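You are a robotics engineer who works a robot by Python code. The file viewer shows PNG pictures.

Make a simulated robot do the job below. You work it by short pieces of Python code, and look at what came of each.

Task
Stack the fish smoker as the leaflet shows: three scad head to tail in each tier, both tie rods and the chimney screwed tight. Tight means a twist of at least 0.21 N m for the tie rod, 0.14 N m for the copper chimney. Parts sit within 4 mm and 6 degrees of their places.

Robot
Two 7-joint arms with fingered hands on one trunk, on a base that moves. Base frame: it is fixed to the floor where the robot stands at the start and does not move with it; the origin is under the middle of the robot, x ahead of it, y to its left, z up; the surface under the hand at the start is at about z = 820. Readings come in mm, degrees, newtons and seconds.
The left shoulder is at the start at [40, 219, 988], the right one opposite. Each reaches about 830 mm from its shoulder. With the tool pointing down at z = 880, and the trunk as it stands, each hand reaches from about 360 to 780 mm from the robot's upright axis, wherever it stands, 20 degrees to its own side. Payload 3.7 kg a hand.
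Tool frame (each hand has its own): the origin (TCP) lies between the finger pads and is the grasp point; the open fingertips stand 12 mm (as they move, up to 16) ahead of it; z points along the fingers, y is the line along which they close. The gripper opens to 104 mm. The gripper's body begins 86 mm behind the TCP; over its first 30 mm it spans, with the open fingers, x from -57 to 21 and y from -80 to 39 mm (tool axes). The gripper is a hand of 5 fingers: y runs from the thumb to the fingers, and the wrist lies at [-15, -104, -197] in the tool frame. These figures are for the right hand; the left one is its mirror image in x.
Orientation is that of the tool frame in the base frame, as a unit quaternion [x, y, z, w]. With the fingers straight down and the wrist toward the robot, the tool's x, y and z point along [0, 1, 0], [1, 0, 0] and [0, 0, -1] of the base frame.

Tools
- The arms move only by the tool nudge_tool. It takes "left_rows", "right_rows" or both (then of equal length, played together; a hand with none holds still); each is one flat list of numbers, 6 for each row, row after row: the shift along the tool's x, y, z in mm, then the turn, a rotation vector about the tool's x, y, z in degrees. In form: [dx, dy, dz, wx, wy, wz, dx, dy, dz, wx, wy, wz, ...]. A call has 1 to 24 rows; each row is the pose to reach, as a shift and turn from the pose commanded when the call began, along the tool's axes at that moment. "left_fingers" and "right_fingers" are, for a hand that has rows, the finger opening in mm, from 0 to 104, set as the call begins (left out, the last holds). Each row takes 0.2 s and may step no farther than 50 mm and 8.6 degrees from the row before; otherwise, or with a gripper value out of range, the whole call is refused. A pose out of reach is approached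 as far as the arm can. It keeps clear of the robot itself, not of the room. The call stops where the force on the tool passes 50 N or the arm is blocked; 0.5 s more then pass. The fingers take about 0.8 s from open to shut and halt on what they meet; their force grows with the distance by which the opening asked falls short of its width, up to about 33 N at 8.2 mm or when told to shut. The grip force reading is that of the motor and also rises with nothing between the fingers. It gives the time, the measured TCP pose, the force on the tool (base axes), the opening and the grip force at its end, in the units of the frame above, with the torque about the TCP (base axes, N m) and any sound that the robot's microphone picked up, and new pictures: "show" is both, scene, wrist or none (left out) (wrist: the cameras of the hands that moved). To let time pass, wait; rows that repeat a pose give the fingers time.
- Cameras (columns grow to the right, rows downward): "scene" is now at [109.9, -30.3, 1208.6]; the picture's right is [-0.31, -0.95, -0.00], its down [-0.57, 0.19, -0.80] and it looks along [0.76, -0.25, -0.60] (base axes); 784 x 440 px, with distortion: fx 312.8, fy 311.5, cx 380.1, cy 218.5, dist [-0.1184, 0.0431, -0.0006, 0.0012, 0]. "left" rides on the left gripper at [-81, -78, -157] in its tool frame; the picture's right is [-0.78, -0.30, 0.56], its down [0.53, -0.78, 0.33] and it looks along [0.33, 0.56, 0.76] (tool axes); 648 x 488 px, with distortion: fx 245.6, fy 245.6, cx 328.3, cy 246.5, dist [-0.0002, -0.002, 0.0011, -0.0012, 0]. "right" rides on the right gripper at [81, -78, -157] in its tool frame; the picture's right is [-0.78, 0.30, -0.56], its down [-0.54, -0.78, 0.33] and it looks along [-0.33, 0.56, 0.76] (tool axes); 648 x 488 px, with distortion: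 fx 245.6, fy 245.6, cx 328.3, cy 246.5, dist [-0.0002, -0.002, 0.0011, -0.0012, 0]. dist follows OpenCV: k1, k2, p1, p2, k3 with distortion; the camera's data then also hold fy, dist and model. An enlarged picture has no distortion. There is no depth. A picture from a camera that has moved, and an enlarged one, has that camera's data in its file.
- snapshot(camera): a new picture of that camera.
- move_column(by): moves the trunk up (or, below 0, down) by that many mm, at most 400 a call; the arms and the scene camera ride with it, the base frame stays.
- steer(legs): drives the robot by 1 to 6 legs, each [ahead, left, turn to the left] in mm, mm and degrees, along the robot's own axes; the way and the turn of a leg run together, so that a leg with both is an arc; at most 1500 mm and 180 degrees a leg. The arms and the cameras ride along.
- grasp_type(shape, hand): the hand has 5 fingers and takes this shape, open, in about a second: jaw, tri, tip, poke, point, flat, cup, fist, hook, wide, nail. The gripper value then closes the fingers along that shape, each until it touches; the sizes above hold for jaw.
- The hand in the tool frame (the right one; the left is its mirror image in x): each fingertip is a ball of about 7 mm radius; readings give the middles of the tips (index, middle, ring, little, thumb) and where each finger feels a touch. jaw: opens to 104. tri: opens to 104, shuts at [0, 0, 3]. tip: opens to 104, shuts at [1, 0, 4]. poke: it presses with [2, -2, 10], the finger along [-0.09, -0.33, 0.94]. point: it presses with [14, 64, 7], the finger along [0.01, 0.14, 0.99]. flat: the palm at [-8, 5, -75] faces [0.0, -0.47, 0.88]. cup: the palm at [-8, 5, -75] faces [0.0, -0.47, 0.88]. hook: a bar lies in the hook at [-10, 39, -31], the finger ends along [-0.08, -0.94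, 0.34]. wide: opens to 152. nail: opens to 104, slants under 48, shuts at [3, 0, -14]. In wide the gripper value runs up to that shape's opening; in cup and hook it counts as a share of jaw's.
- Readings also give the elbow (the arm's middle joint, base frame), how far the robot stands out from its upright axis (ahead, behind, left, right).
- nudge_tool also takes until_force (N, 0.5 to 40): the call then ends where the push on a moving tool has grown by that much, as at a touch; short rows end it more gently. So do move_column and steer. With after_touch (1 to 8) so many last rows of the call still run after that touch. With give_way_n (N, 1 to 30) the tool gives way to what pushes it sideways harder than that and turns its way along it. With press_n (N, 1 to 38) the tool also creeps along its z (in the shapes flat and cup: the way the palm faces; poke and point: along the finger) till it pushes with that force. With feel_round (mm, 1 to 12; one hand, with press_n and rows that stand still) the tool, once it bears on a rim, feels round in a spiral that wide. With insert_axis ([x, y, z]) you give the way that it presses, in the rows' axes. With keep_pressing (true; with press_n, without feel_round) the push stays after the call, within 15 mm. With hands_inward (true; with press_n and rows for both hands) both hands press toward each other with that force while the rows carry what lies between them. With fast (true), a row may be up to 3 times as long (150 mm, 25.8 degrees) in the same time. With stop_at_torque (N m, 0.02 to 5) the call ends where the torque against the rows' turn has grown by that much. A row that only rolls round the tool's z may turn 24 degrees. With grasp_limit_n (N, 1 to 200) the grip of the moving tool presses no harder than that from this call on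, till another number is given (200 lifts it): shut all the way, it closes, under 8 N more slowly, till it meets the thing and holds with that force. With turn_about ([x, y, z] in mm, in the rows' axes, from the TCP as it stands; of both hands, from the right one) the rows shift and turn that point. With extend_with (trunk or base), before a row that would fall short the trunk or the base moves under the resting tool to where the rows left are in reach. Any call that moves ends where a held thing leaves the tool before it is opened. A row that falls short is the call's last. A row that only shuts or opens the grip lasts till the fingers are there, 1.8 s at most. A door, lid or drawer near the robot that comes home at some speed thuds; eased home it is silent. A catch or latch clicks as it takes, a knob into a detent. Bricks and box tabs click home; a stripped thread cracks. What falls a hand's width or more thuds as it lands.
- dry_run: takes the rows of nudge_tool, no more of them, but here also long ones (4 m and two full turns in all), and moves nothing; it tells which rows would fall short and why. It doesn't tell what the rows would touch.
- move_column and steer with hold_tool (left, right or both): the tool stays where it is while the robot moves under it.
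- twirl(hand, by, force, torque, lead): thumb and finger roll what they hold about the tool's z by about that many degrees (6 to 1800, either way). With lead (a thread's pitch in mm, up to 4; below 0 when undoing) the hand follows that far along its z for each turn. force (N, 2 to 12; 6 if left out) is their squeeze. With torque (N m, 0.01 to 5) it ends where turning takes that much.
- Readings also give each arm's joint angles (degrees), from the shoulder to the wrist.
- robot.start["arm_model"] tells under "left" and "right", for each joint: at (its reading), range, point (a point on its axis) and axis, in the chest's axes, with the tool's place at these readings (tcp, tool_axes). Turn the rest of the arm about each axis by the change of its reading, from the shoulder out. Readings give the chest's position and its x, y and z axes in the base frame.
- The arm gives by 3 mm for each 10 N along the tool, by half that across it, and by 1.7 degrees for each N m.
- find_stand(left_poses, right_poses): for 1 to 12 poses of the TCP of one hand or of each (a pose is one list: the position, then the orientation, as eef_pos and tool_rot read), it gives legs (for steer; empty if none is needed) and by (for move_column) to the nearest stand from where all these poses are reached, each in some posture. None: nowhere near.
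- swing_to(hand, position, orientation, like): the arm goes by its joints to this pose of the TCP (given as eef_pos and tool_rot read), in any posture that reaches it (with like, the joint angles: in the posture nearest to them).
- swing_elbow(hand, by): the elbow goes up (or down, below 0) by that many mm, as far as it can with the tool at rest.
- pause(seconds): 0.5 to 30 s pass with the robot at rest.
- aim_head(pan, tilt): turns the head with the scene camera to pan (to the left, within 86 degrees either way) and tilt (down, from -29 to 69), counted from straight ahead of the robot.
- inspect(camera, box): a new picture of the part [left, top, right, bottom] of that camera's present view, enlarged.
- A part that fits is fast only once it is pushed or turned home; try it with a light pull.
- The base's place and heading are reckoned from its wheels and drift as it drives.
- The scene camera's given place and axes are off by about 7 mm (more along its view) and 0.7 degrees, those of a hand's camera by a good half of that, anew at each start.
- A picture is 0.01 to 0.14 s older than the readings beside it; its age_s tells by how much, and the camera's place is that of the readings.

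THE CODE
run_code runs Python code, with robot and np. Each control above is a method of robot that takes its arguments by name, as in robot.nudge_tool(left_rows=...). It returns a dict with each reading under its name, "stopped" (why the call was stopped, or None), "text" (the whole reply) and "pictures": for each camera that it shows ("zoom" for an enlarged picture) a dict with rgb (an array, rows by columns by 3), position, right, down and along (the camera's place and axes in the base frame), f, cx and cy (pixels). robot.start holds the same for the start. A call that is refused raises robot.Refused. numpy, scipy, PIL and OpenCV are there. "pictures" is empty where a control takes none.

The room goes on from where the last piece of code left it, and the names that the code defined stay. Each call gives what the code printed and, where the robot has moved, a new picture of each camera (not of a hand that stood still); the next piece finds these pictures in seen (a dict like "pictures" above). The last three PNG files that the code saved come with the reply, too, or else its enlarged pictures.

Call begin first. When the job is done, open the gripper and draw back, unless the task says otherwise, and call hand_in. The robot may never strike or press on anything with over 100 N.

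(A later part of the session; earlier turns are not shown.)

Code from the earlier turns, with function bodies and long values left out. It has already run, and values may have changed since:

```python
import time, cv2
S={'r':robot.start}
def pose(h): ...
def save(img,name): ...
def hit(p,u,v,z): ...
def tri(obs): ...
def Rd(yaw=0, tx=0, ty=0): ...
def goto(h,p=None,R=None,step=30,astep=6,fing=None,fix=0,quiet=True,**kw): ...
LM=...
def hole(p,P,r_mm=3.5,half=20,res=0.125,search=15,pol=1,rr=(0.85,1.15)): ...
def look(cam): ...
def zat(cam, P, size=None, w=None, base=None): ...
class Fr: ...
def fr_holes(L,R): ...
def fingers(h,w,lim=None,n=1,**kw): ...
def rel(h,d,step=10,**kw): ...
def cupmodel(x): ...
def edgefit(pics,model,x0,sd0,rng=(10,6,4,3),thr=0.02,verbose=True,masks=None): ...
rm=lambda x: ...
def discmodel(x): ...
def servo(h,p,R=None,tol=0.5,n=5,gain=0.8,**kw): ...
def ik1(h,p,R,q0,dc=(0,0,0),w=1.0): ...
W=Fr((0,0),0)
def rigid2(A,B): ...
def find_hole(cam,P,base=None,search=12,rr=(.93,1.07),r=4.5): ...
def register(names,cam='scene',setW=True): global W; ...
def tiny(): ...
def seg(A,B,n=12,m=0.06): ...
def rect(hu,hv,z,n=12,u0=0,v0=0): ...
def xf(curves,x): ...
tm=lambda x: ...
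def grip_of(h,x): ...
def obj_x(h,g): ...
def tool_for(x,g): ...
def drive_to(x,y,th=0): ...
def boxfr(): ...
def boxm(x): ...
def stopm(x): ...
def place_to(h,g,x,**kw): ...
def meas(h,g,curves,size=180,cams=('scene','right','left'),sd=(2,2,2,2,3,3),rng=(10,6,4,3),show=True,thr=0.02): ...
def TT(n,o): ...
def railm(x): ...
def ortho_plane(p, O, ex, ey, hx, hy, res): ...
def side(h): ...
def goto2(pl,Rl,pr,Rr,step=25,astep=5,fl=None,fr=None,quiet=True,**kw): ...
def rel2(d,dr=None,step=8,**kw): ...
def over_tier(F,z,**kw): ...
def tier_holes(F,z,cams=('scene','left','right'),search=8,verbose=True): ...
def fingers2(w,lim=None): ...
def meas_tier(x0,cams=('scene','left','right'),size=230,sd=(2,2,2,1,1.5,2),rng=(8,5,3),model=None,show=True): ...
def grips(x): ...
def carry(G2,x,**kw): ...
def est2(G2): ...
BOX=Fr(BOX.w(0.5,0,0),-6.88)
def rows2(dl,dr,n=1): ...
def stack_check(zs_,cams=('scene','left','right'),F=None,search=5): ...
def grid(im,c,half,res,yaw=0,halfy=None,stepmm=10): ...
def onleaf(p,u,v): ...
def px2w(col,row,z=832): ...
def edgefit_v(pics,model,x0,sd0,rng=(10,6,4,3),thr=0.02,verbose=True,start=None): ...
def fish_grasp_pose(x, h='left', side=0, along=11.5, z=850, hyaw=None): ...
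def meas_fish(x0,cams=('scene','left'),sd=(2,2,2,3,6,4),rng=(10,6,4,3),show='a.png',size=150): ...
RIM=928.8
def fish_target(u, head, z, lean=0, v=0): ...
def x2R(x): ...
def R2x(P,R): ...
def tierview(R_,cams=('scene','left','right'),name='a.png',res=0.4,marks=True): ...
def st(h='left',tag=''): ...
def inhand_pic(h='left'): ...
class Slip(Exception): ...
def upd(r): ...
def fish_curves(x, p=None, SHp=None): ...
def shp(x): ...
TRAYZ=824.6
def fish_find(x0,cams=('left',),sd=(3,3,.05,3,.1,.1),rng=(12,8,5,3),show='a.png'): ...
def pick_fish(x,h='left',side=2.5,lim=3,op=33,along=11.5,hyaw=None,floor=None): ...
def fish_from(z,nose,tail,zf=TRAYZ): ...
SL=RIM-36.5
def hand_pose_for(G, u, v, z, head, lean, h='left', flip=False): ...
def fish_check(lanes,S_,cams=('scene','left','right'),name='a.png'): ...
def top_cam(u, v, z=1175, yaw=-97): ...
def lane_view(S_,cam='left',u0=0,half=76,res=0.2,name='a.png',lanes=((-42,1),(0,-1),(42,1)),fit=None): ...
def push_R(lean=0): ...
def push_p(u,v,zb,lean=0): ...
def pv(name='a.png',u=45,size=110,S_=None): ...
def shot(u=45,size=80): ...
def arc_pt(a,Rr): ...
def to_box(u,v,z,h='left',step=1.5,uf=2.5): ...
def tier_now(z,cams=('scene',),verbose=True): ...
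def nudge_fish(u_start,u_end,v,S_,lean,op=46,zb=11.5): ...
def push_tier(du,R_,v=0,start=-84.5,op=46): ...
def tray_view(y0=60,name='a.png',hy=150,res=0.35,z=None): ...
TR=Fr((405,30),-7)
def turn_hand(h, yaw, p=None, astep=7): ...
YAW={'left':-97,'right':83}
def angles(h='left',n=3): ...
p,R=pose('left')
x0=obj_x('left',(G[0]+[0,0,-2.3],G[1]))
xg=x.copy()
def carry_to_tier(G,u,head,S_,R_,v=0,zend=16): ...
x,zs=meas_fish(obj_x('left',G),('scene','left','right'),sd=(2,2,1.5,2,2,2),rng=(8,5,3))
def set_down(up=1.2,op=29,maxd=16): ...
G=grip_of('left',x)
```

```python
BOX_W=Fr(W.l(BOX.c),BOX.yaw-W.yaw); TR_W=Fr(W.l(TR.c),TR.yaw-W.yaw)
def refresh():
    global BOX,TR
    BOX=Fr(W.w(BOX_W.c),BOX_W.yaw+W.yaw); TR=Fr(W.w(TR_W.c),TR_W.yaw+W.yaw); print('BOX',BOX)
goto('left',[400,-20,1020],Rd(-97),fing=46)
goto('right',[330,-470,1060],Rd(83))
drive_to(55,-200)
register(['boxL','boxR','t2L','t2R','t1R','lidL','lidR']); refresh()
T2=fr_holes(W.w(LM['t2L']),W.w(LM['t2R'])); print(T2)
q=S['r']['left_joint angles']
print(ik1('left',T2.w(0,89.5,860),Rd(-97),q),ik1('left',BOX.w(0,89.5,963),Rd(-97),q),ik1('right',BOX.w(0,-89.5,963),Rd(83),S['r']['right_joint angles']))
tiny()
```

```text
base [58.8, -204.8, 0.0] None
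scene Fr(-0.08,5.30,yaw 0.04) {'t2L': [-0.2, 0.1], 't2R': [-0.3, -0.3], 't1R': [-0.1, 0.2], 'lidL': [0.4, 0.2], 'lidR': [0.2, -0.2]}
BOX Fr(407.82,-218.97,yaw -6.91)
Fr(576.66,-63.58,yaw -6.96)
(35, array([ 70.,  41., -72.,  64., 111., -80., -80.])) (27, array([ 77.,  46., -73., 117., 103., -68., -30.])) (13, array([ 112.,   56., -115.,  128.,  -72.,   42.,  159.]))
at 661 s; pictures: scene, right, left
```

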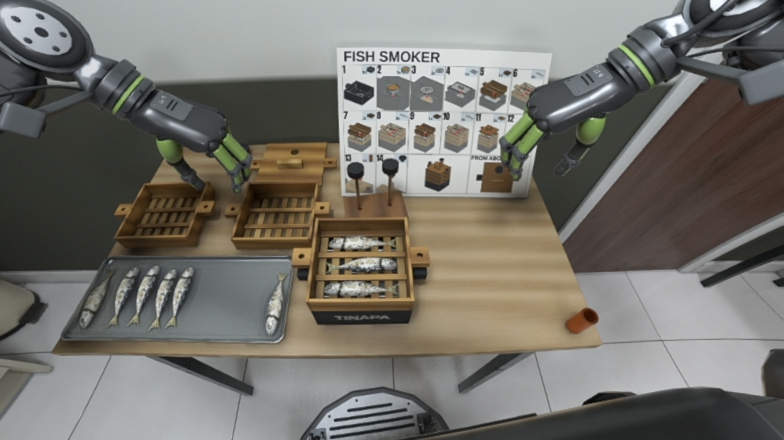

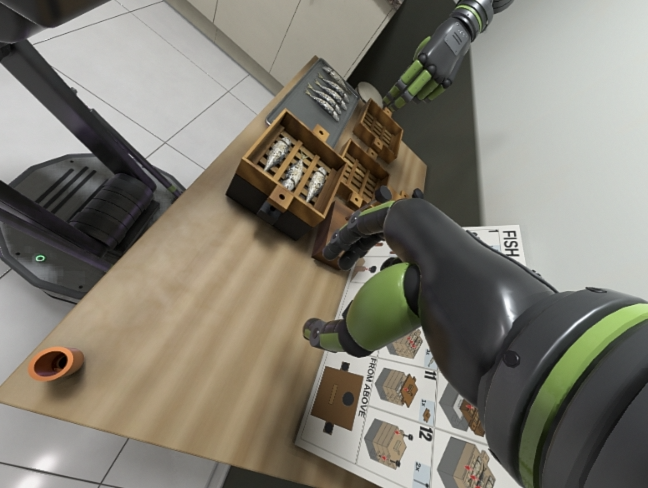

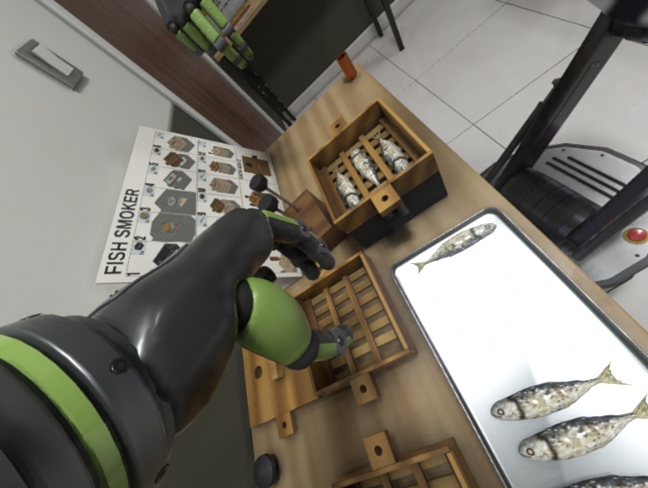

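```python
def grab_tier_left(F,ztop=863.2,lim=26):
    R=Rd(F.yaw-90)
    goto('left',F.w(0,89.5,ztop+70),R,fing=46)
    goto('left',F.w(0,89.5,ztop+22),R,step=12,until_force=4)
    servo('left',F.w(0,89.5,ztop+18),R,tol=0.8,n=3,until_force=3)
    r=goto('left',F.w(0,89.5,ztop-2.5),R,step=4,until_force=3)
    if r['stopped']: st(); raise RuntimeError('touch')
    servo('left',F.w(0,89.5,ztop-2.8),R,tol=0.8,n=3,until_force=3)
    upd(robot.nudge_tool(left_rows=[0.]*6*2,left_fingers=0,grasp_limit_n=lim)); st('left','closed')
grab_tier_left(T2)
rel('left',[0,0,14],step=2.5); st()
x,zs=meas_tier([*T2.w(0,0,875),T2.yaw,1,0],cams=('scene','left'),sd=(2,2,4,1,3,2),rng=(14,10,6,4,3))
```

```text
left servo n=2 err [-0.7  -2.16 -0.8 ] ang 0.27
left servo n=2 err [ 0.1   0.14 -1.1 ] ang 0.55
closed t=671.7 p [587.6, 25.5, 859.1] w 26.2 gf 26.2 F [0.19, 0.27, 0.34] tips [[-7.6, 21.7, 3.7], [8.1, 21.4, 4.6], [0.1, -20.3, 2.8]] touch [[-8.0, 17.4, 3.4], [8.9, 16.3, 3.7], [-0.8, -16.5, 2.6]] 
 t=673.7 p [587.4, 25.1, 873.1] w 25.7 gf 26.0 F [0.6, -0.6, -1.1] tips [[-7.6, 21.7, 3.7], [8.1, 21.4, 4.6], [0.1, -20.3, 2.8]] touch [[-7.7, 18.0, 3.6], [8.1, 17.5, 3.7], [-0.1, -15.8, 3.5]] 
fit [575.7  -64.57 874.34  -7.18   2.17   0.42] inl 235/464
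 in box [148.08 173.48 874.34] dyaw -0.27 tilt [2.17 0.42]
at 674 s; pictures: scene, left, a.png
```

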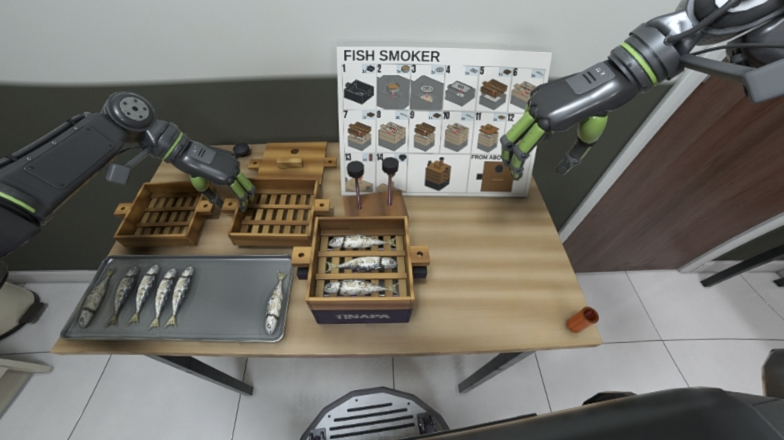

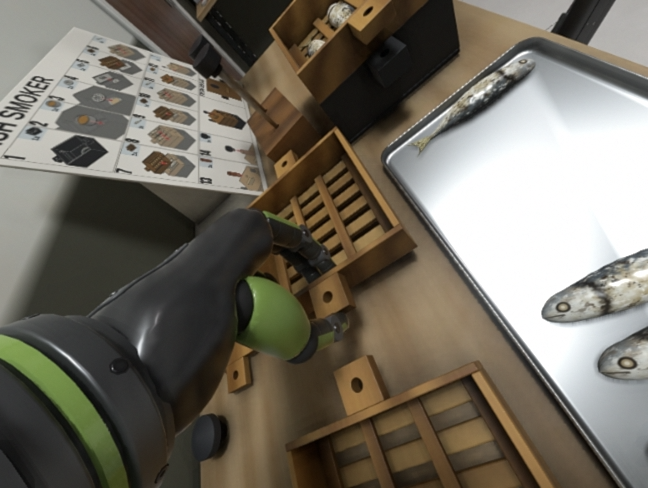

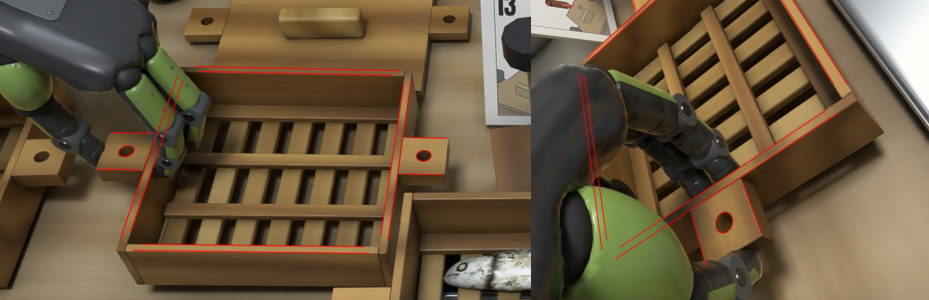

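```python
GT=grip_of('left',x)
place_to('left',GT,[x[0],x[1]+3,995,x[3],0,0],step=15)
place_to('left',GT,[420,-62,995,BOX.yaw,0,0],step=20)
TF1=tier_now(RIM)
place_to('left',GT,[*BOX.w(0,0,995),BOX.yaw,0,0],step=20)
goto('right',BOX.w(10,-200,1050),Rd(83))
R2_=RIM+37.5
place_to('left',GT,[*BOX.w(0,0,R2_+11),BOX.yaw,0,0],step=6,until_force=3)
x,zs=meas_tier(obj_x('left',GT),sd=(2,2,2,1,1.5,1.5)); GT=grip_of('left',x)
```

```text
tier holes [None, array([ -1.82, -91.2 ])]
left at [ 417.9 -132.4  991.6] err [-1.2  -3.04  1.26] ang 0.41 q [81.2, 47.4, -72.4, 117.8, 107.7, -67.4, -29.3] F [1.0, 0.0, -1.0]
right at [ 391.6 -420.2 1048.2] err [-2.09 -1.48 -1.8 ] ang 0.20 q [101.9, 75.9, -83.2, 122.8, -56.8, 73.1, 144.9] F [0.0, 0.3, -0.9]
fit [ 408.98 -217.79  976.91   -6.86    0.      0.22] inl 122/696
 in box [  1.01   1.31 976.91] dyaw 0.05 tilt [0.   0.22]
at 684 s; pictures: scene, right, left, a.png
```

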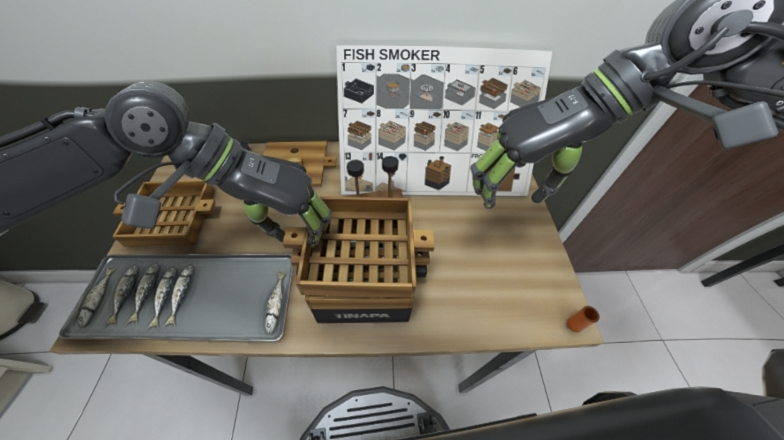

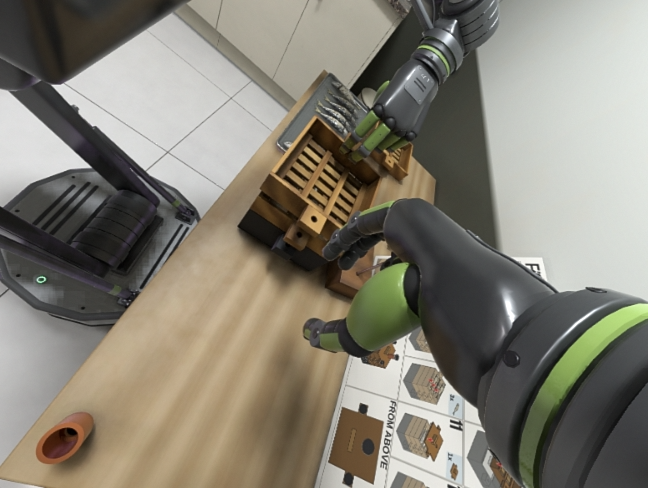

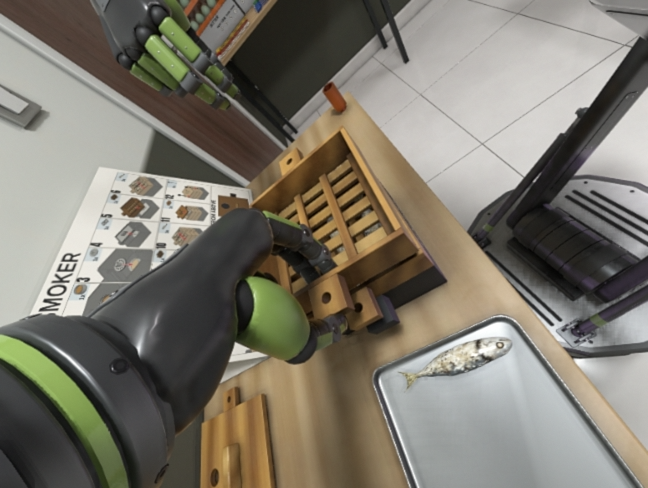

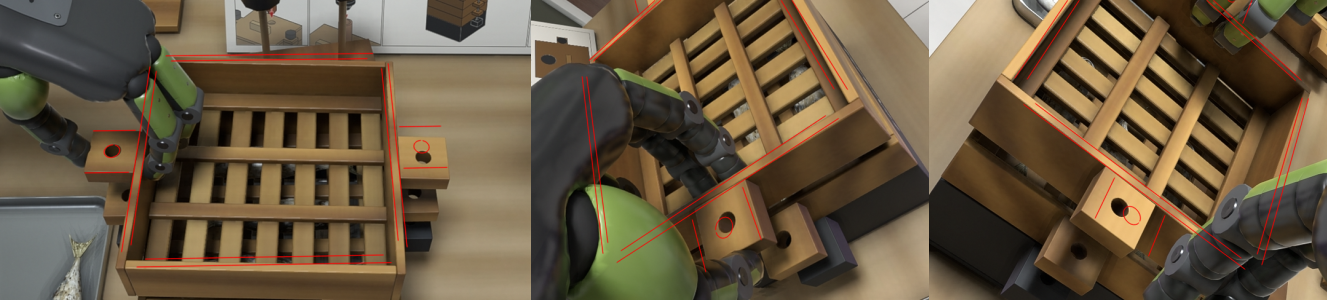

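```python
def hole3(P,cams,search=12):
    P=np.array(P,float); obs=[]
    for c in cams:
        X,s,v,ob=find_hole(c,P,search=search)
        if s>0.75: obs.append(ob)
    if len(obs)>1: return tri(obs)
    if obs: return hit(*obs[0],P[2]),None
    return None,None
def meas_tier2(x0,model=None,search=12,show=True):
    x0=np.array(x0,float); R=x2R(x0)
    L,eL=hole3(x0[:3]+R.apply([0,91.8,0]),('scene','left'),search); Rr,eR=hole3(x0[:3]+R.apply([0,-91.8,0]),('scene','right','left'),search)
    print('holes',BOX.l(L),eL,BOX.l(Rr),eR)
    d=L-Rr; x1=np.r_[(L+Rr)/2,np.degrees(np.arctan2(d[1],d[0]))-90,np.degrees(np.arcsin(d[2]/np.linalg.norm(d))),x0[5]]
    return meas_tier(x1,sd=(1,1,1,.5,.5,2),rng=(8,5,3),model=model,show=show)
x,zs=meas_tier2(x); GT=grip_of('left',x); st()
```

```text
holes [ -0.85  91.93 978.05] [0.83, 0.83] [ -6.47 -90.65 976.  ] [0.43, 1.12, 1.33]
fit [ 404.86 -217.72  977.37   -8.62    0.59    0.27] inl 254/696
 in box [ -3.09   0.88 977.37] dyaw -1.71 tilt [0.59 0.27]
 t=683.9 p [419.9, -129.0, 972.0] w 25.6 gf 25.8 F [-0.3, -0.5, -1.3] tips [[-9.8, 22.1, 4.5], [9.2, 22.2, 3.6], [2.3, -20.7, 2.5]] touch [[-9.2, 17.4, 3.4], [9.4, 17.7, 4.2], [1.0, -15.8, 3.0]]
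at 684 s; pictures: a.png
```

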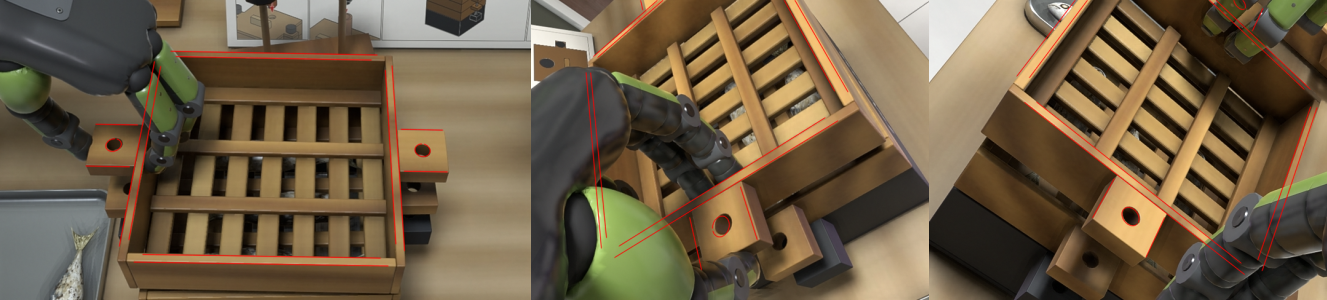

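```python
def add_right(x):
    F=Fr(x[:2],x[3]); zt=x[2]+x2R(x).apply([0,-91.8,0])[2]; R=Rd(F.yaw+90)
    goto('right',F.w(0,-89.5,zt+55),R,fing=48)
    goto('right',F.w(0,-89.5,zt+18),R,step=10,until_force=3)
    servo('right',F.w(0,-89.5,zt+15),R,tol=0.9,n=3,until_force=3)
    r=goto('right',F.w(0,-89.5,zt-2.5),R,step=4,until_force=2.5)
    if r['stopped']: st('right'); raise RuntimeError('touch')
    servo('right',F.w(0,-89.5,zt-2.8),R,tol=0.8,n=3,until_force=3)
    upd(robot.nudge_tool(right_rows=[0.]*6*2,right_fingers=0,grasp_limit_n=16)); st('right','closed')
    upd(robot.nudge_tool(left_rows=[0.]*6*2,grasp_limit_n=16)); st('left')
add_right(x)
x,zs=meas_tier2(x,search=6); G2=grips(x)
carry(G2,[*BOX.w(0,0,R2_+7),BOX.yaw,0,0],step=2,astep=1,quiet=False)
def rel_holes(zs_,cams=('scene','left','right')):
    # holes of several levels in the same pictures
    out={}
    for c in cams:
        b=look(c)
        for nm,sv in (('L',1),('R',-1)):
            if (c,nm) in (('left','R'),('right','L')): continue
            z=zat(c,BOX.w(0,sv*91.8,np.mean(zs_)),(max(zs_)-min(zs_))*.8+45,base=b); row=[]
            for zz in zs_:
                X,r_,s,v,uv=hole(z,BOX.w(0,sv*91.8,zz),4.5,half=14,search=5,rr=(.93,1.07))
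                row.append('%.0f:(%.1f,%.1f) s%.2f'%(zz,*(BOX.l(X)[:2]-[0,sv*91.8]),s) if s>.5 else '%.0f:-'%zz)
            print(c,nm,row)
x,zs=meas_tier2(est2(G2),search=6); G2=grips(x)
rel_holes([891.5,RIM,x[2]])
```

```text
right at [ 394.7 -305.9 1032.4] err [3.26 0.31 0.99] ang 0.38 q [101.2, 57.9, -86.6, 127.7, -69.9, 60.2, 167.3] F [0.2, 0.5, 0.4]
right at [ 388.5 -306.6  992.3] err [-2.94 -0.39 -2.11] ang 0.19 q [96.7, 59.1, -89.6, 130.5, -76.4, 56.1, 168.2] F [-0.3, -0.6, -0.8]
right servo n=1 err [ 0.16 -0.39  0.79] ang 0.19
right servo n=2 err [-0.54  1.61 -1.21] ang 0.51
closed t=694.4 p [391.0, -304.6, 972.6] w 28.9 gf 16.6 F [-0.12, 0.2, -0.17] tips [[8.1, 19.9, 3.6], [-9.1, 20.8, 3.3], [0.1, -23.5, 2.8]] touch [[7.8, 16.1, 3.6], [-8.5, 17.3, 4.0], [0.3, -18.2, 2.7]] 
 t=695.3 p [418.6, -128.8, 972.6] w 27.9 gf 16.6 F [0.38, -0.01, -1.68] tips [[-8.4, 22.5, 4.5], [9.5, 21.8, 3.5], [-0.3, -22.2, 2.8]] touch [[-8.6, 17.2, 2.8], [7.4, 16.5, 4.6], [0.1, -17.2, 3.6]] 
holes [ -0.62  93.6  977.76] [0.21, 0.21] [ -0.28 -89.8  976.41] None
fit [ 407.98 -217.06  976.99   -6.6     0.47    0.34] inl 296/696
 in box [ -0.07   1.92 976.99] dyaw 0.31 tilt [0.47 0.34]
left at [ 419.4 -129.8  967.7] err [ 0.46  1.01 -0.49] ang 0.09 F [0.4, -1.0, -1.0] w 27.1 15.9
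right at [ 390.5 -307.1  971.3] err [ 0.11 -0.84  1.51] ang 0.45 F [0.7, 1.8, 0.2] w 28.3 16.1
holes [ -1.22  92.06 972.8 ] [0.2, 0.2] [ -0.78 -91.17 973.99] [0.38, 0.38]
fit [ 407.24 -218.48  973.14   -6.85   -0.42   -0.15] inl 278/696
 in box [ -0.64   0.42 973.14] dyaw 0.06 tilt [-0.42 -0.15]
scene L ['892:-', '929:(-0.3,1.1) s0.76', '973:(-1.2,0.1) s1.00']
scene R ['892:-', '929:(-1.5,0.4) s0.70', '973:(0.2,0.5) s0.99']
left L ['892:-', '929:(-1.7,0.0) s0.67', '973:(-1.6,0.5) s1.00']
right R ['892:-', '929:(-2.9,-0.1) s0.68', '973:(-0.7,0.9) s0.99']
at 697 s; pictures: scene, right, left, a.png
```

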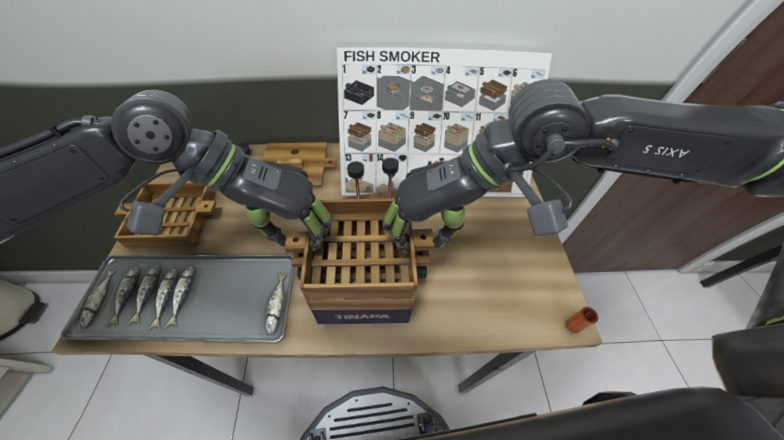

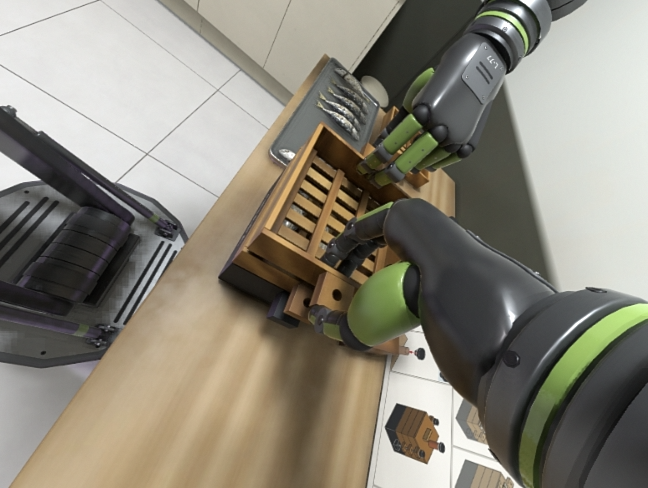

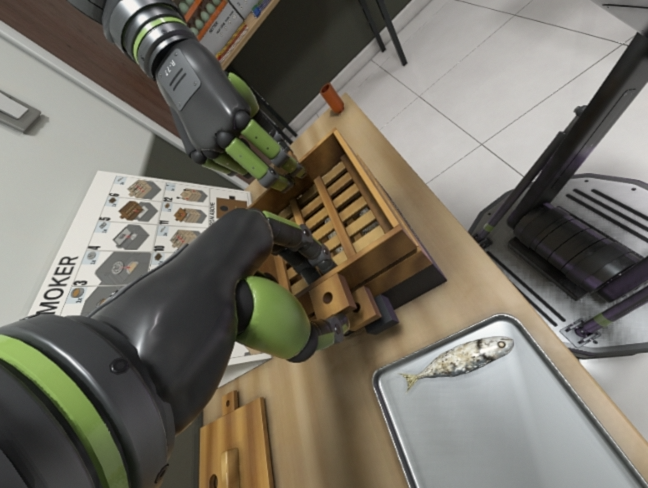

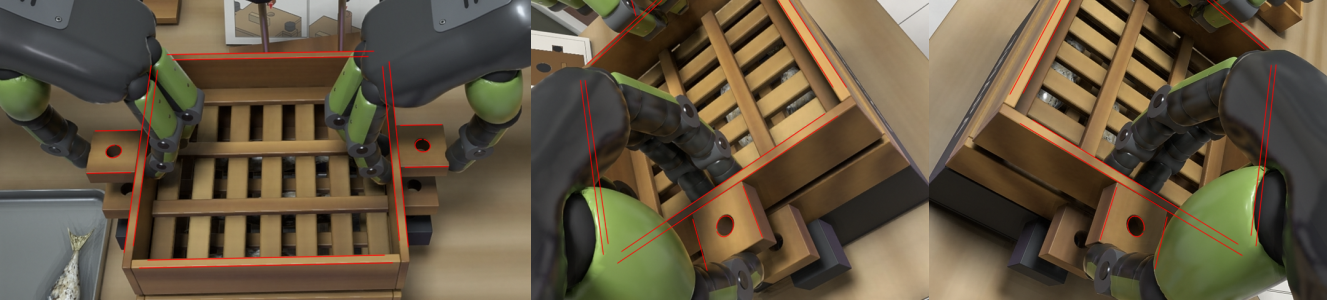

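```python
r=upd(robot.nudge_tool(**rows2([0.6,-0.8,-0.5],[-1.2,-0.2,-1.5],2)))
r=rel2([0,0,-9],step=1.2,until_force=4,quiet=False)
r=upd(robot.pause(seconds=0.6)); print(r['left_mean force'],r['right_mean force'])
x,zs=meas_tier2(est2(G2),search=6,show=False)
rel_holes([RIM,x[2]])
def seams(z,name='a.png'):
    z1=zat('left',BOX.w(-70,70,z),50); z2=zat('right',BOX.w(-70,-70,z),50); z3_=zat('scene',BOX.w(-75,0,z),50)
    save(np.hstack([cv2.resize(z1['rgb'],(400,300)),cv2.resize(z3_['rgb'],(530,300)),cv2.resize(z2['rgb'],(400,300))]),name)
seams(RIM)
```

```text
STOP stopped in row 10 (left hand): the force on the tool changed by as much as was asked; the commanded pose now lies on the row's line, as far along as the tool got
left at [ 419.9 -131.1  960.9] err [-0.3 -1.2  1.5] ang 0.00 F [0.6, 0.4, -0.1] w 27.1 16.2
right at [ 390.  -306.4  962.1] err [1.5 0.8 2. ] ang 0.26 F [0.0, -0.1, 0.2] w 28.3 16.6
[0.26, 0.24, -0.03] [-0.52, -0.38, 0.65]
holes [ -0.33  91.22 965.97] [0.28, 0.28] [ -2.03 -91.9  966.18] [0.32, 0.32]
fit [ 406.78 -219.18  966.03   -7.35    0.03    0.41] inl 293/696
 in box [ -1.01  -0.33 966.03] dyaw -0.44 tilt [0.03 0.41]
scene L ['929:-', '966:(-0.1,-0.6) s0.99']
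scene R ['929:-', '966:(-1.5,-0.2) s0.99']
left L ['929:-', '966:(-0.7,-0.5) s0.99']
right R ['929:-', '966:(-2.3,-0.1) s0.99']
at 700 s; pictures: scene, right, left, a.png
```

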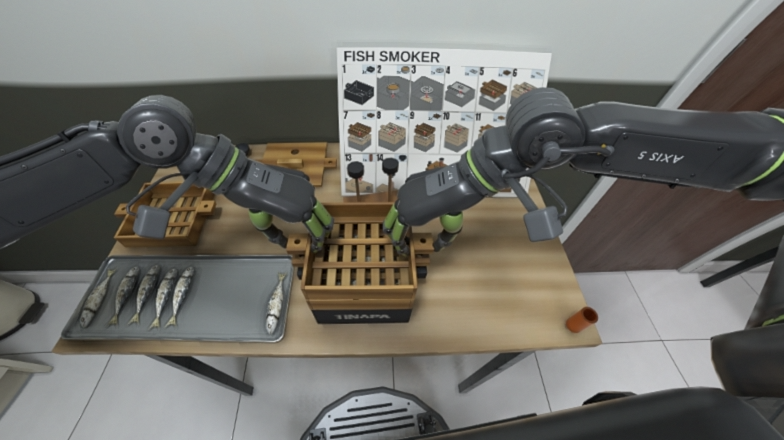

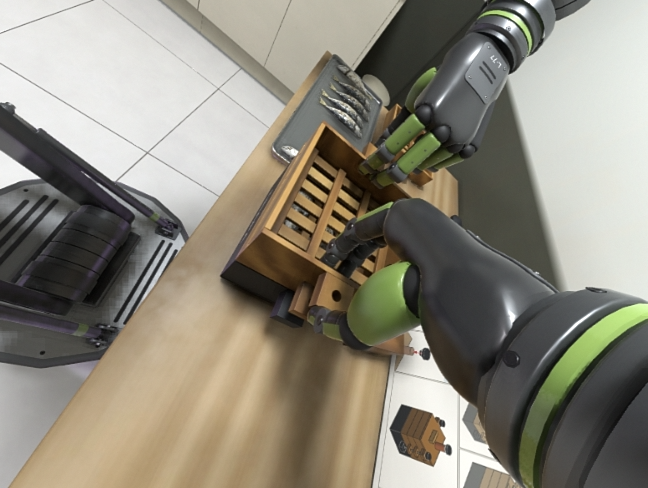

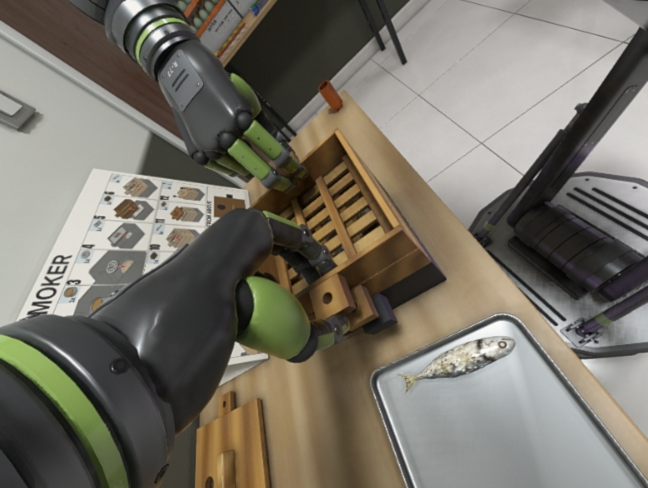

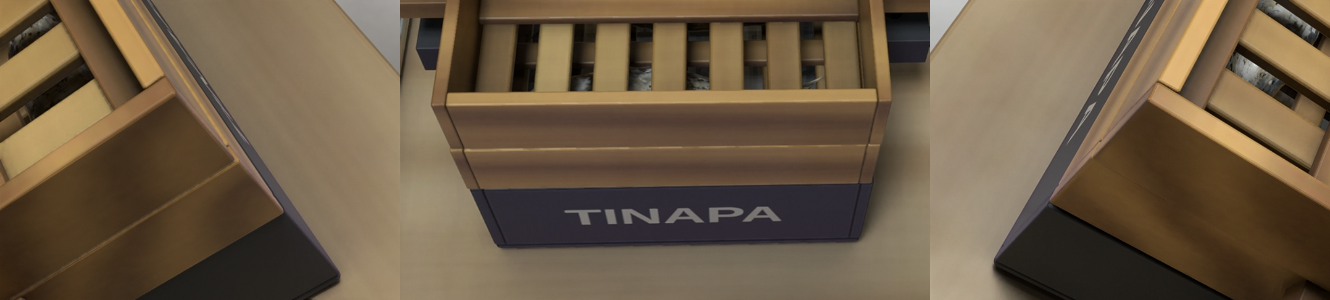

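```python
fingers2(48)
rel2([0,0,25],step=6)
goto2(BOX.w(20,220,1060),Rd(-97),BOX.w(60,-230,1070),Rd(83),step=25)
RIM2=966.0
drive_to(-46,-200)
register(['t1R','t1L','lidL','lidR']); refresh()
rel_holes([891.5,RIM,RIM2],('scene',))
goto('right',BOX.w(20,-220,1070),Rd(83))
goto('left',[440,110,1000],Rd(-97),fing=33); YAW['left']=-97
upd(robot.pause(seconds=0.5))
z,back=tray_view(170,hy=150)
```

```text
left w 47.9 gf 0.2 F [0.2, -0.3, -0.5] p [419.5, -130.0, 961.2] None
right w 48.3 gf 0.1 F [0.6, 0.0, -0.8] p [390.1, -306.5, 962.1] None
base [-45.0, -199.0, 0.1] None
scene Fr(0.82,4.84,yaw -0.05) {'lidL': [-0.0, -0.1], 'lidR': [0.0, 0.1]}
BOX Fr(408.39,-220.04,yaw -7.00)
scene L ['892:-', '929:(0.5,0.5) s0.98', '966:(0.6,-0.2) s1.00']
scene R ['892:(0.7,0.1) s0.92', '929:(-0.1,0.9) s0.99', '966:(-0.4,0.5) s1.00']
at 712 s; pictures: scene, right, left, a.png
```

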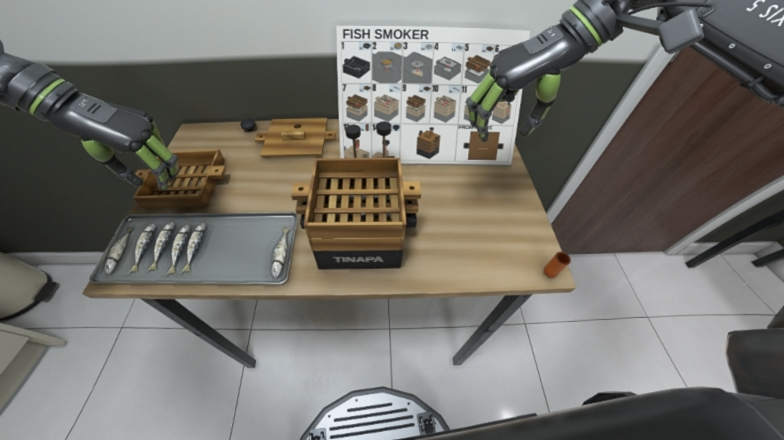

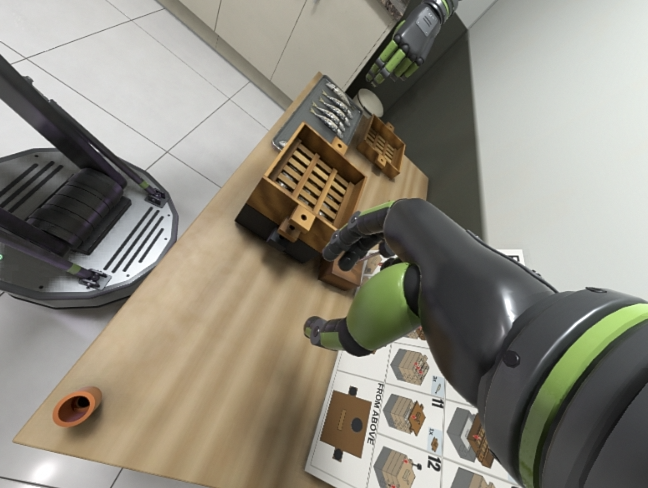

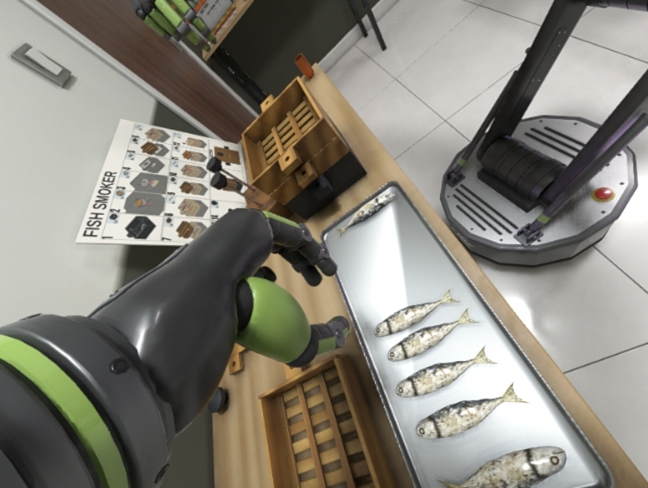

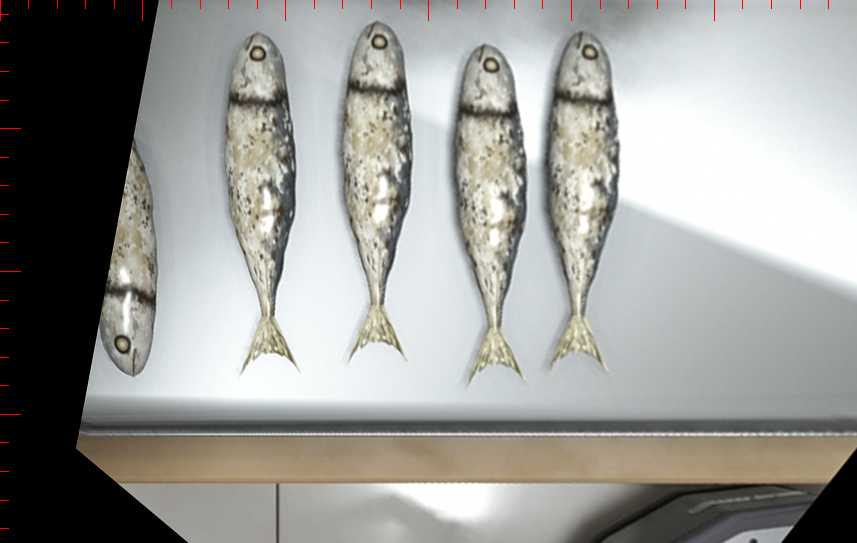

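```python
BOX=Fr(BOX.w(0.6,0.1,0),BOX.yaw); BOX_W=Fr(W.l(BOX.c),BOX.yaw-W.yaw)
def fx(nose,tail):
    a,b=back(*nose),back(*tail); c=(a+b)/2; return np.array([c[0],c[1],TRAYZ,np.degrees(np.arctan2(*(a-b)[[1,0]])),0,0])
FISH={5:fx((582,31),(577,372)),4:fx((483,44),(498,383)),3:fx((376,22),(378,362)),2:fx((255,32),(270,374))}
for n in FISH:
    FISH[n]=edgefit_v([z],fish_curves,FISH[n],[1,1,.05,1,.1,.1],rng=(5,3))
def fish_pt(x,a,b,zz): return Fr(x[:2],x[3]).w(a,b,zz)
x=FISH[5]
turn_hand('left',x[3],[*fish_pt(x,10,17,0)[:2],900])
upd(robot.grasp_type(shape='tip',hand='left')); fingers('left',66)
R=Rd(x[3])
goto('left',fish_pt(x,11,16.5,TRAYZ+35),R,step=12)
servo('left',fish_pt(x,11,16.5,TRAYZ+30),R,tol=0.8,n=3)
r=goto('left',fish_pt(x,11,16.5,TRAYZ+13.5),R,step=2.5,until_force=2.5); st()
r=goto('left',fish_pt(x,11,-22,TRAYZ+13.5),R,step=4,until_force=2.5); st()
rel('left',[0,4,0]); rel('left',[0,0,50],step=12)
upd(robot.grasp_type(shape='tri',hand='left')); fingers('left',33)
turn_hand('left',-97,[440,70,980]); upd(robot.pause(seconds=0.5))
z,back=tray_view(100,hy=130)
```

```text
fit [422.84 114.41 824.6   -7.67  -0.    -0.  ] inl 86/96
fit [422.41 145.97 824.6   -4.87  -0.    -0.  ] inl 88/96
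fit [435.08 184.54 824.6   -6.91  -0.    -0.  ] inl 88/96
fit [436.06 224.61 824.6   -4.8   -0.    -0.  ] inl 77/96
left w 66.3 gf 0.0 F [-0.1, -0.5, -0.7] p [436.9, 130.5, 900.3] tips [[-0.2, 38.8, 4.1], [8.7, -3.7, -46.6], [25.1, -6.2, -54.7], [35.7, -7.9, -62.1], [0.4, -40.0, 2.6]] [] None
left servo n=2 err [-1.34  1.21 -0.5 ] ang 0.41
 t=722.8 p [436.8, 129.5, 839.4] w 67.4 gf 0.1 F [0.6, 0.9, -0.8] tips [[0.0, 40.4, 4.2], [8.7, -3.7, -46.6], [0.1, -41.3, 3.6]] touch None 
 t=725.7 p [429.2, 90.1, 837.3] w 64.8 gf 0.0 F [0.3, -0.3, 0.5] tips [[0.0, 40.4, 4.2], [8.7, -3.7, -46.6], [-0.1, -41.1, 2.0]] touch None 
left w 31.0 gf 0.0 F [1.8, -0.1, -0.8] p [428.5, 95.0, 887.5] tips [[-9.0, 23.0, 3.8], [7.4, 23.1, 3.7], [24.9, -6.6, -55.8], [35.7, -7.9, -62.1], [-0.4, -21.7, 3.0]] [] None
at 735 s; pictures: scene, left, a.png
```

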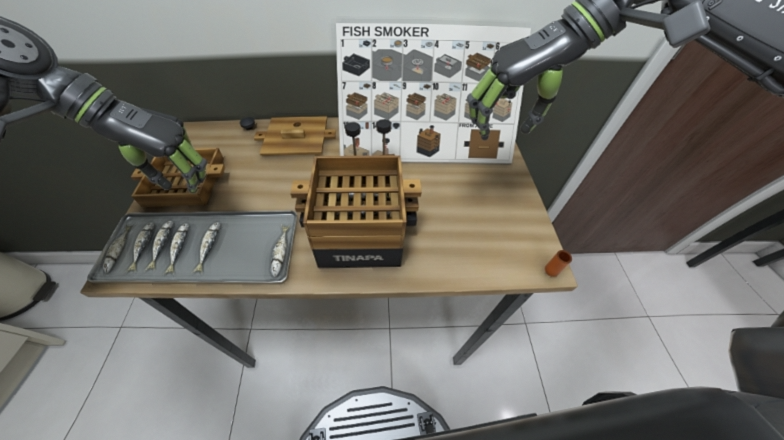

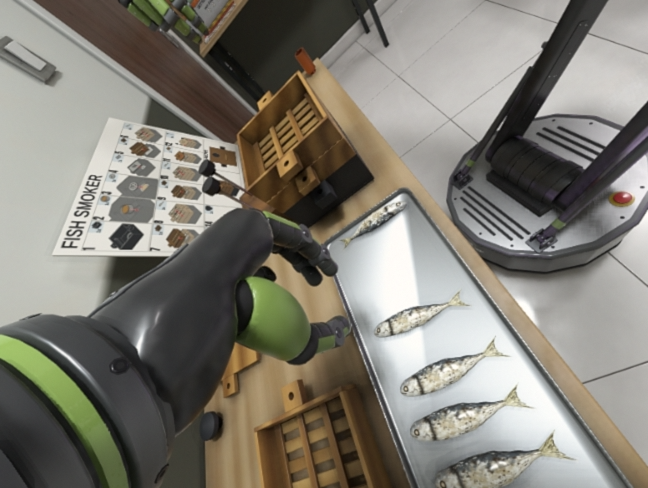

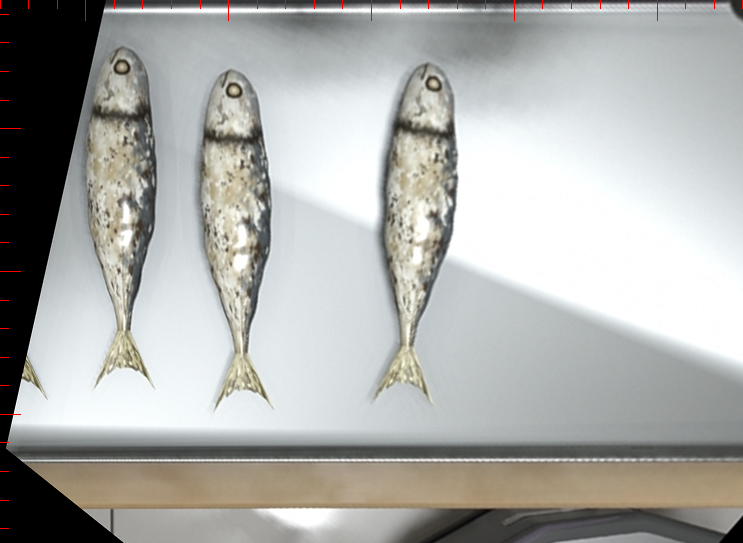

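```python
def bridge_regrasp(x,v=-15,side=0,deeper=1.8):
    far=np.cos(np.radians(x[3]))>0; yaw=TR.yaw if far else TR.yaw+180
    pick_fish(x,side=side)
    rel('left',[0,0,5],step=2.5)
    p,R=pose('left'); Gm=(np.array([-11.5 if far else 11.5,-1.3,11.2]),R.inv()*x2R([0,0,0,x[3],0,0]))
    l=TR.l(x[:3])
    place_to('left',Gm,[*TR.w(l[0],l[1]+(v-l[1])*0.1,TRAYZ+8),x[3],0,0],step=4)
    place_to('left',Gm,[*TR.w(8,v,TRAYZ+12),yaw,0,-2],step=8)
    xm,zs=meas_fish(obj_x('left',Gm),('scene','left'),sd=(2,2,.5,2,1,1),rng=(8,5,3),show=None); xm[4]=0; Gm=grip_of('left',xm)
    place_to('left',Gm,[*TR.w(45 if far else -27,v,TRAYZ+12),yaw,0,-5],step=6); st()
    r=rel('left',[0,0,-11],step=1.5,until_force=2); st('left','down')
    p,R=pose('left'); print('fish z at touch',obj_x('left',Gm)[2]-TRAYZ)
    upd(robot.nudge_tool(left_rows=[0.]*6*2,left_fingers=33))
    servo('left',p+[0,0,-deeper],R,tol=0.45,n=6,until_force=2.5); dz=p[2]-pose('left')[0][2]; x0=obj_x('left',(Gm[0]+[0,0,-dz],Gm[1]))
    upd(robot.nudge_tool(left_rows=[0.]*6*4,left_fingers=0,grasp_limit_n=4)); st('left','closed')
    Gd=grip_of('left',x0)
    rel('left',[0,0,10],step=3); a=angles()
    xm,zs=meas_fish(obj_x('left',Gd),('scene','left'),sd=(2,2,1,2,2,2),rng=(8,5,3)); xm[4]=0
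    Gd=grip_of('left',xm); print('grip',Gd[0]); return Gd,a
x=edgefit_v([z],fish_curves,fx((429,63),(402,404)),[1,1,.05,1,.1,.1],rng=(5,3))
G,a=bridge_regrasp(x,v=0)
```

```text
fit [416.43  83.12 824.6  -11.12  -0.    -0.  ] inl 85/96
left at [430.1  78.5 857.8] err [ 2.38 -2.4  -0.8 ] ang 0.22 q [68.6, 54.2, -73.3, 77.2, 115.0, -80.6, -83.7] F [-0.3, 0.0, 0.0]
left servo n=3 err [-0.22 -1.3   0.7 ] ang 0.28
STOP stopped in row 10 (left hand): the force on the tool changed by as much as was asked; the commanded pose now lies on the row's line, as far along as the tool got
down t=742.5 p [427.6, 81.2, 836.4] w 32.6 gf 0.1 F [-0.6, -0.4, 0.9] tips [[-8.7, 23.6, 3.7], [7.4, 23.1, 3.7], [-0.1, -24.0, 3.3]] touch [None, None, [-4.2, -26.2, 11.8]] stopped in row 10 (left hand): the force on the tool changed by as much as was asked; the commanded pose now lies on the row's line, as far along as the tool got
press t=743.7 p [427.4, 81.1, 836.2] w 33.5 gf 0.0 F [-0.19, -0.18, 2.19] tips [[-8.7, 23.6, 3.7], [7.4, 23.1, 3.7], [0.2, -25.2, 3.0]] touch [None, [12.3, 22.6, 12.0], [-4.2, -27.8, 12.0]] 
closed t=744.4 p [427.2, 81.7, 836.2] w 19.8 gf 0.0 F [-0.09, 0.78, 3.42] tips [[-8.9, 17.4, 4.1], [8.0, 16.1, 4.1], [-0.6, -20.3, 4.4]] touch [None, [7.7, 9.5, 7.2], [-3.3, -22.5, 10.1]] 
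left at [422.6  25.8 845.4] err [-1.7  -0.1  -2.77] ang 0.21 q [65.3, 53.3, -72.4, 86.7, 109.9, -71.3, -73.2] F [-0.1, 0.4, -0.4]
fit [412.97  28.58 834.11  -6.05   0.12  -0.57] inl 94/192
 t=750.1 p [458.4, 22.2, 849.8] w 16.4 gf 3.2 F [1.0, -0.2, -0.1] tips [[-8.0, 16.1, 4.7], [9.1, 14.9, 5.1], [-0.7, -19.4, 4.1]] touch [[-8.0, 9.6, 4.8], [7.6, 9.7, 6.8], [0.8, -12.7, 5.9]] 
STOP stopped in row 8 (left hand): the force on the tool changed by as much as was asked; the commanded pose now lies on the row's line, as far along as the tool got
down t=752.2 p [457.4, 20.9, 842.6] w 16.4 gf 3.0 F [-0.6, 0.1, 0.4] tips [[-8.0, 16.1, 4.7], [8.4, 14.5, 3.8], [-0.7, -19.4, 4.1]] touch [[-8.3, 10.1, 4.8], [7.9, 10.0, 6.3], [0.8, -12.7, 5.2]] stopped in row 8 (left hand): the force on the tool changed by as much as was asked; the commanded pose now lies on the row's line, as far along as the tool got
fish z at touch 5.983240449575305
left servo n=5 err [-0.1 -0.4  0.8] ang 0.16
closed t=758.1 p [457.3, 20.6, 841.8] w 18.2 gf 4.5 F [-0.12, 0.08, 0.94] tips [[-8.6, 17.5, 3.4], [9.1, 18.0, 4.1], [0.2, -16.4, 3.1]] touch [[-7.8, 13.0, 4.9], [8.3, 13.2, 5.6], [1.1, -10.8, 2.5]] 
contact below ball centre [ 1.43  2.   -0.13]
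fit [449.47  25.15 840.61  -6.1   -0.82  -5.25] inl 62/192
grip [-10.25  -1.49  10.2 ]
at 761 s; pictures: scene, left, a.png
```

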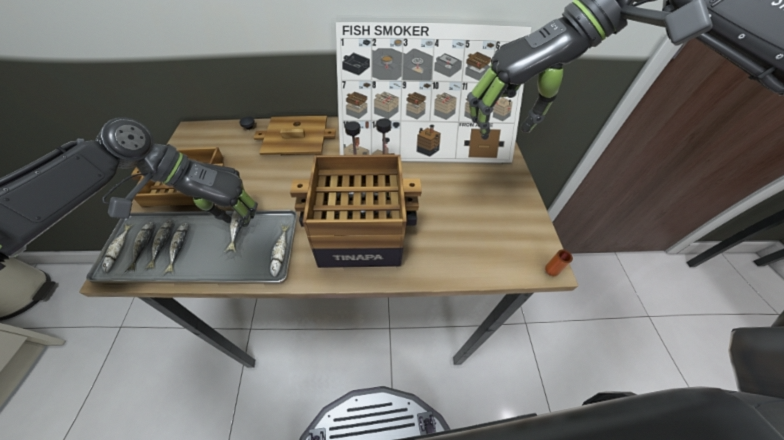

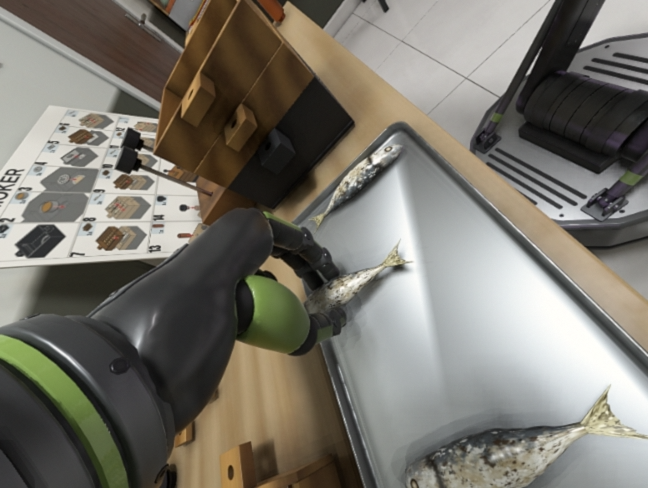

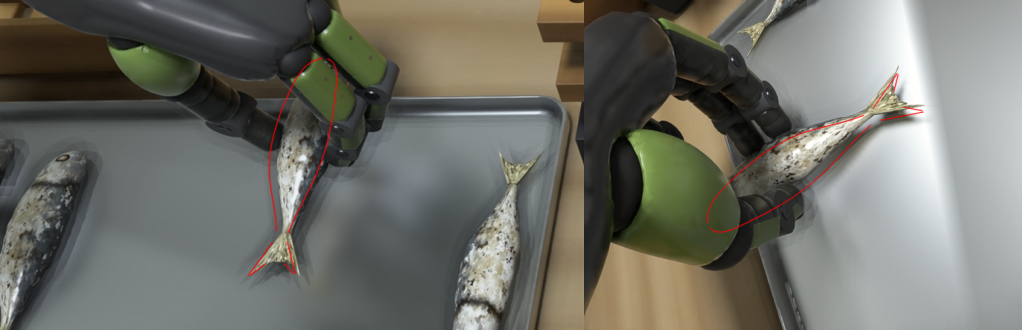

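```python
def creep_down(h,zt,step=0.5,n=14):
    for k in range(n):
        if pose(h)[0][2]<=zt+0.3: break
        r=rel(h,[0,0,-step])
        if r[h+'_wrist_force'][2]>3: break
    print('creep',k,'z err %.2f'%(pose(h)[0][2]-zt))
def touch_y(h='left',n=2):
    Y=[]
    for k in range(n):
        r=upd(robot.nudge_tool(**{h+'_rows':[0.]*6})); t=r[h+'_touch']; f=[t[i][1] for i in (0,1) if t[i]]; Y.append((np.mean(f)+t[4][1])/2)
    return np.mean(Y)
def regrasp(Gd,deeper):
    r=rel('left',[0,0,-14],step=1.5,until_force=2); st('left','down')
    p,R=pose('left')
    upd(robot.nudge_tool(left_rows=[0.]*6*2,left_fingers=33))
    creep_down('left',p[2]-deeper); dz=p[2]-pose('left')[0][2]
    upd(robot.nudge_tool(left_rows=[0.]*6*4,left_fingers=0,grasp_limit_n=4)); st('left','closed')
    rel('left',[0,0,10],step=3); a=angles()
    g0=np.array([Gd[0][0],touch_y(),Gd[0][2]-dz])
    xm,zs=meas_fish(obj_x('left',(g0,Gd[1])),('scene','left'),sd=(2,1,1,2,2,2),rng=(12,8,5,3)); xm[4]=0
    Gd=grip_of('left',xm); print('grip',Gd[0]); return Gd,a
G,a=regrasp(G,1.0)
```

```text
STOP stopped in row 12 (left hand): the force on the tool changed by as much as was asked; the commanded pose now lies on the row's line, as far along as the tool got
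down t=763.4 p [458.1, 20.6, 841.3] w 17.4 gf 4.5 F [-1.1, 0.1, 1.5] tips [[-8.6, 17.5, 3.4], [8.1, 17.1, 4.4], [0.4, -16.0, 4.1]] touch [[-8.1, 11.9, 4.9], [8.3, 12.2, 5.0], [-0.7, -10.6, 3.8]] stopped in row 12 (left hand): the force on the tool changed by as much as was asked; the commanded pose now lies on the row's line, as far along as the tool got
creep 3 z err -1.20
closed t=767.8 p [457.5, 20.8, 839.1] w 17.1 gf 4.2 F [0.03, -0.04, 0.54] tips [[-7.2, 15.3, 4.5], [7.6, 16.1, 5.1], [0.7, -19.3, 2.5]] touch [[-8.2, 9.8, 2.4], [8.0, 11.4, 4.1], [-0.2, -13.7, 3.2]] 
contact below ball centre [-1.73 -0.27 -0.13]
fit [448.89  23.91 839.47  -6.38   1.27  -3.74] inl 94/192
grip [-9.51 -0.56  8.63]
at 771 s; pictures: scene, a.png
```

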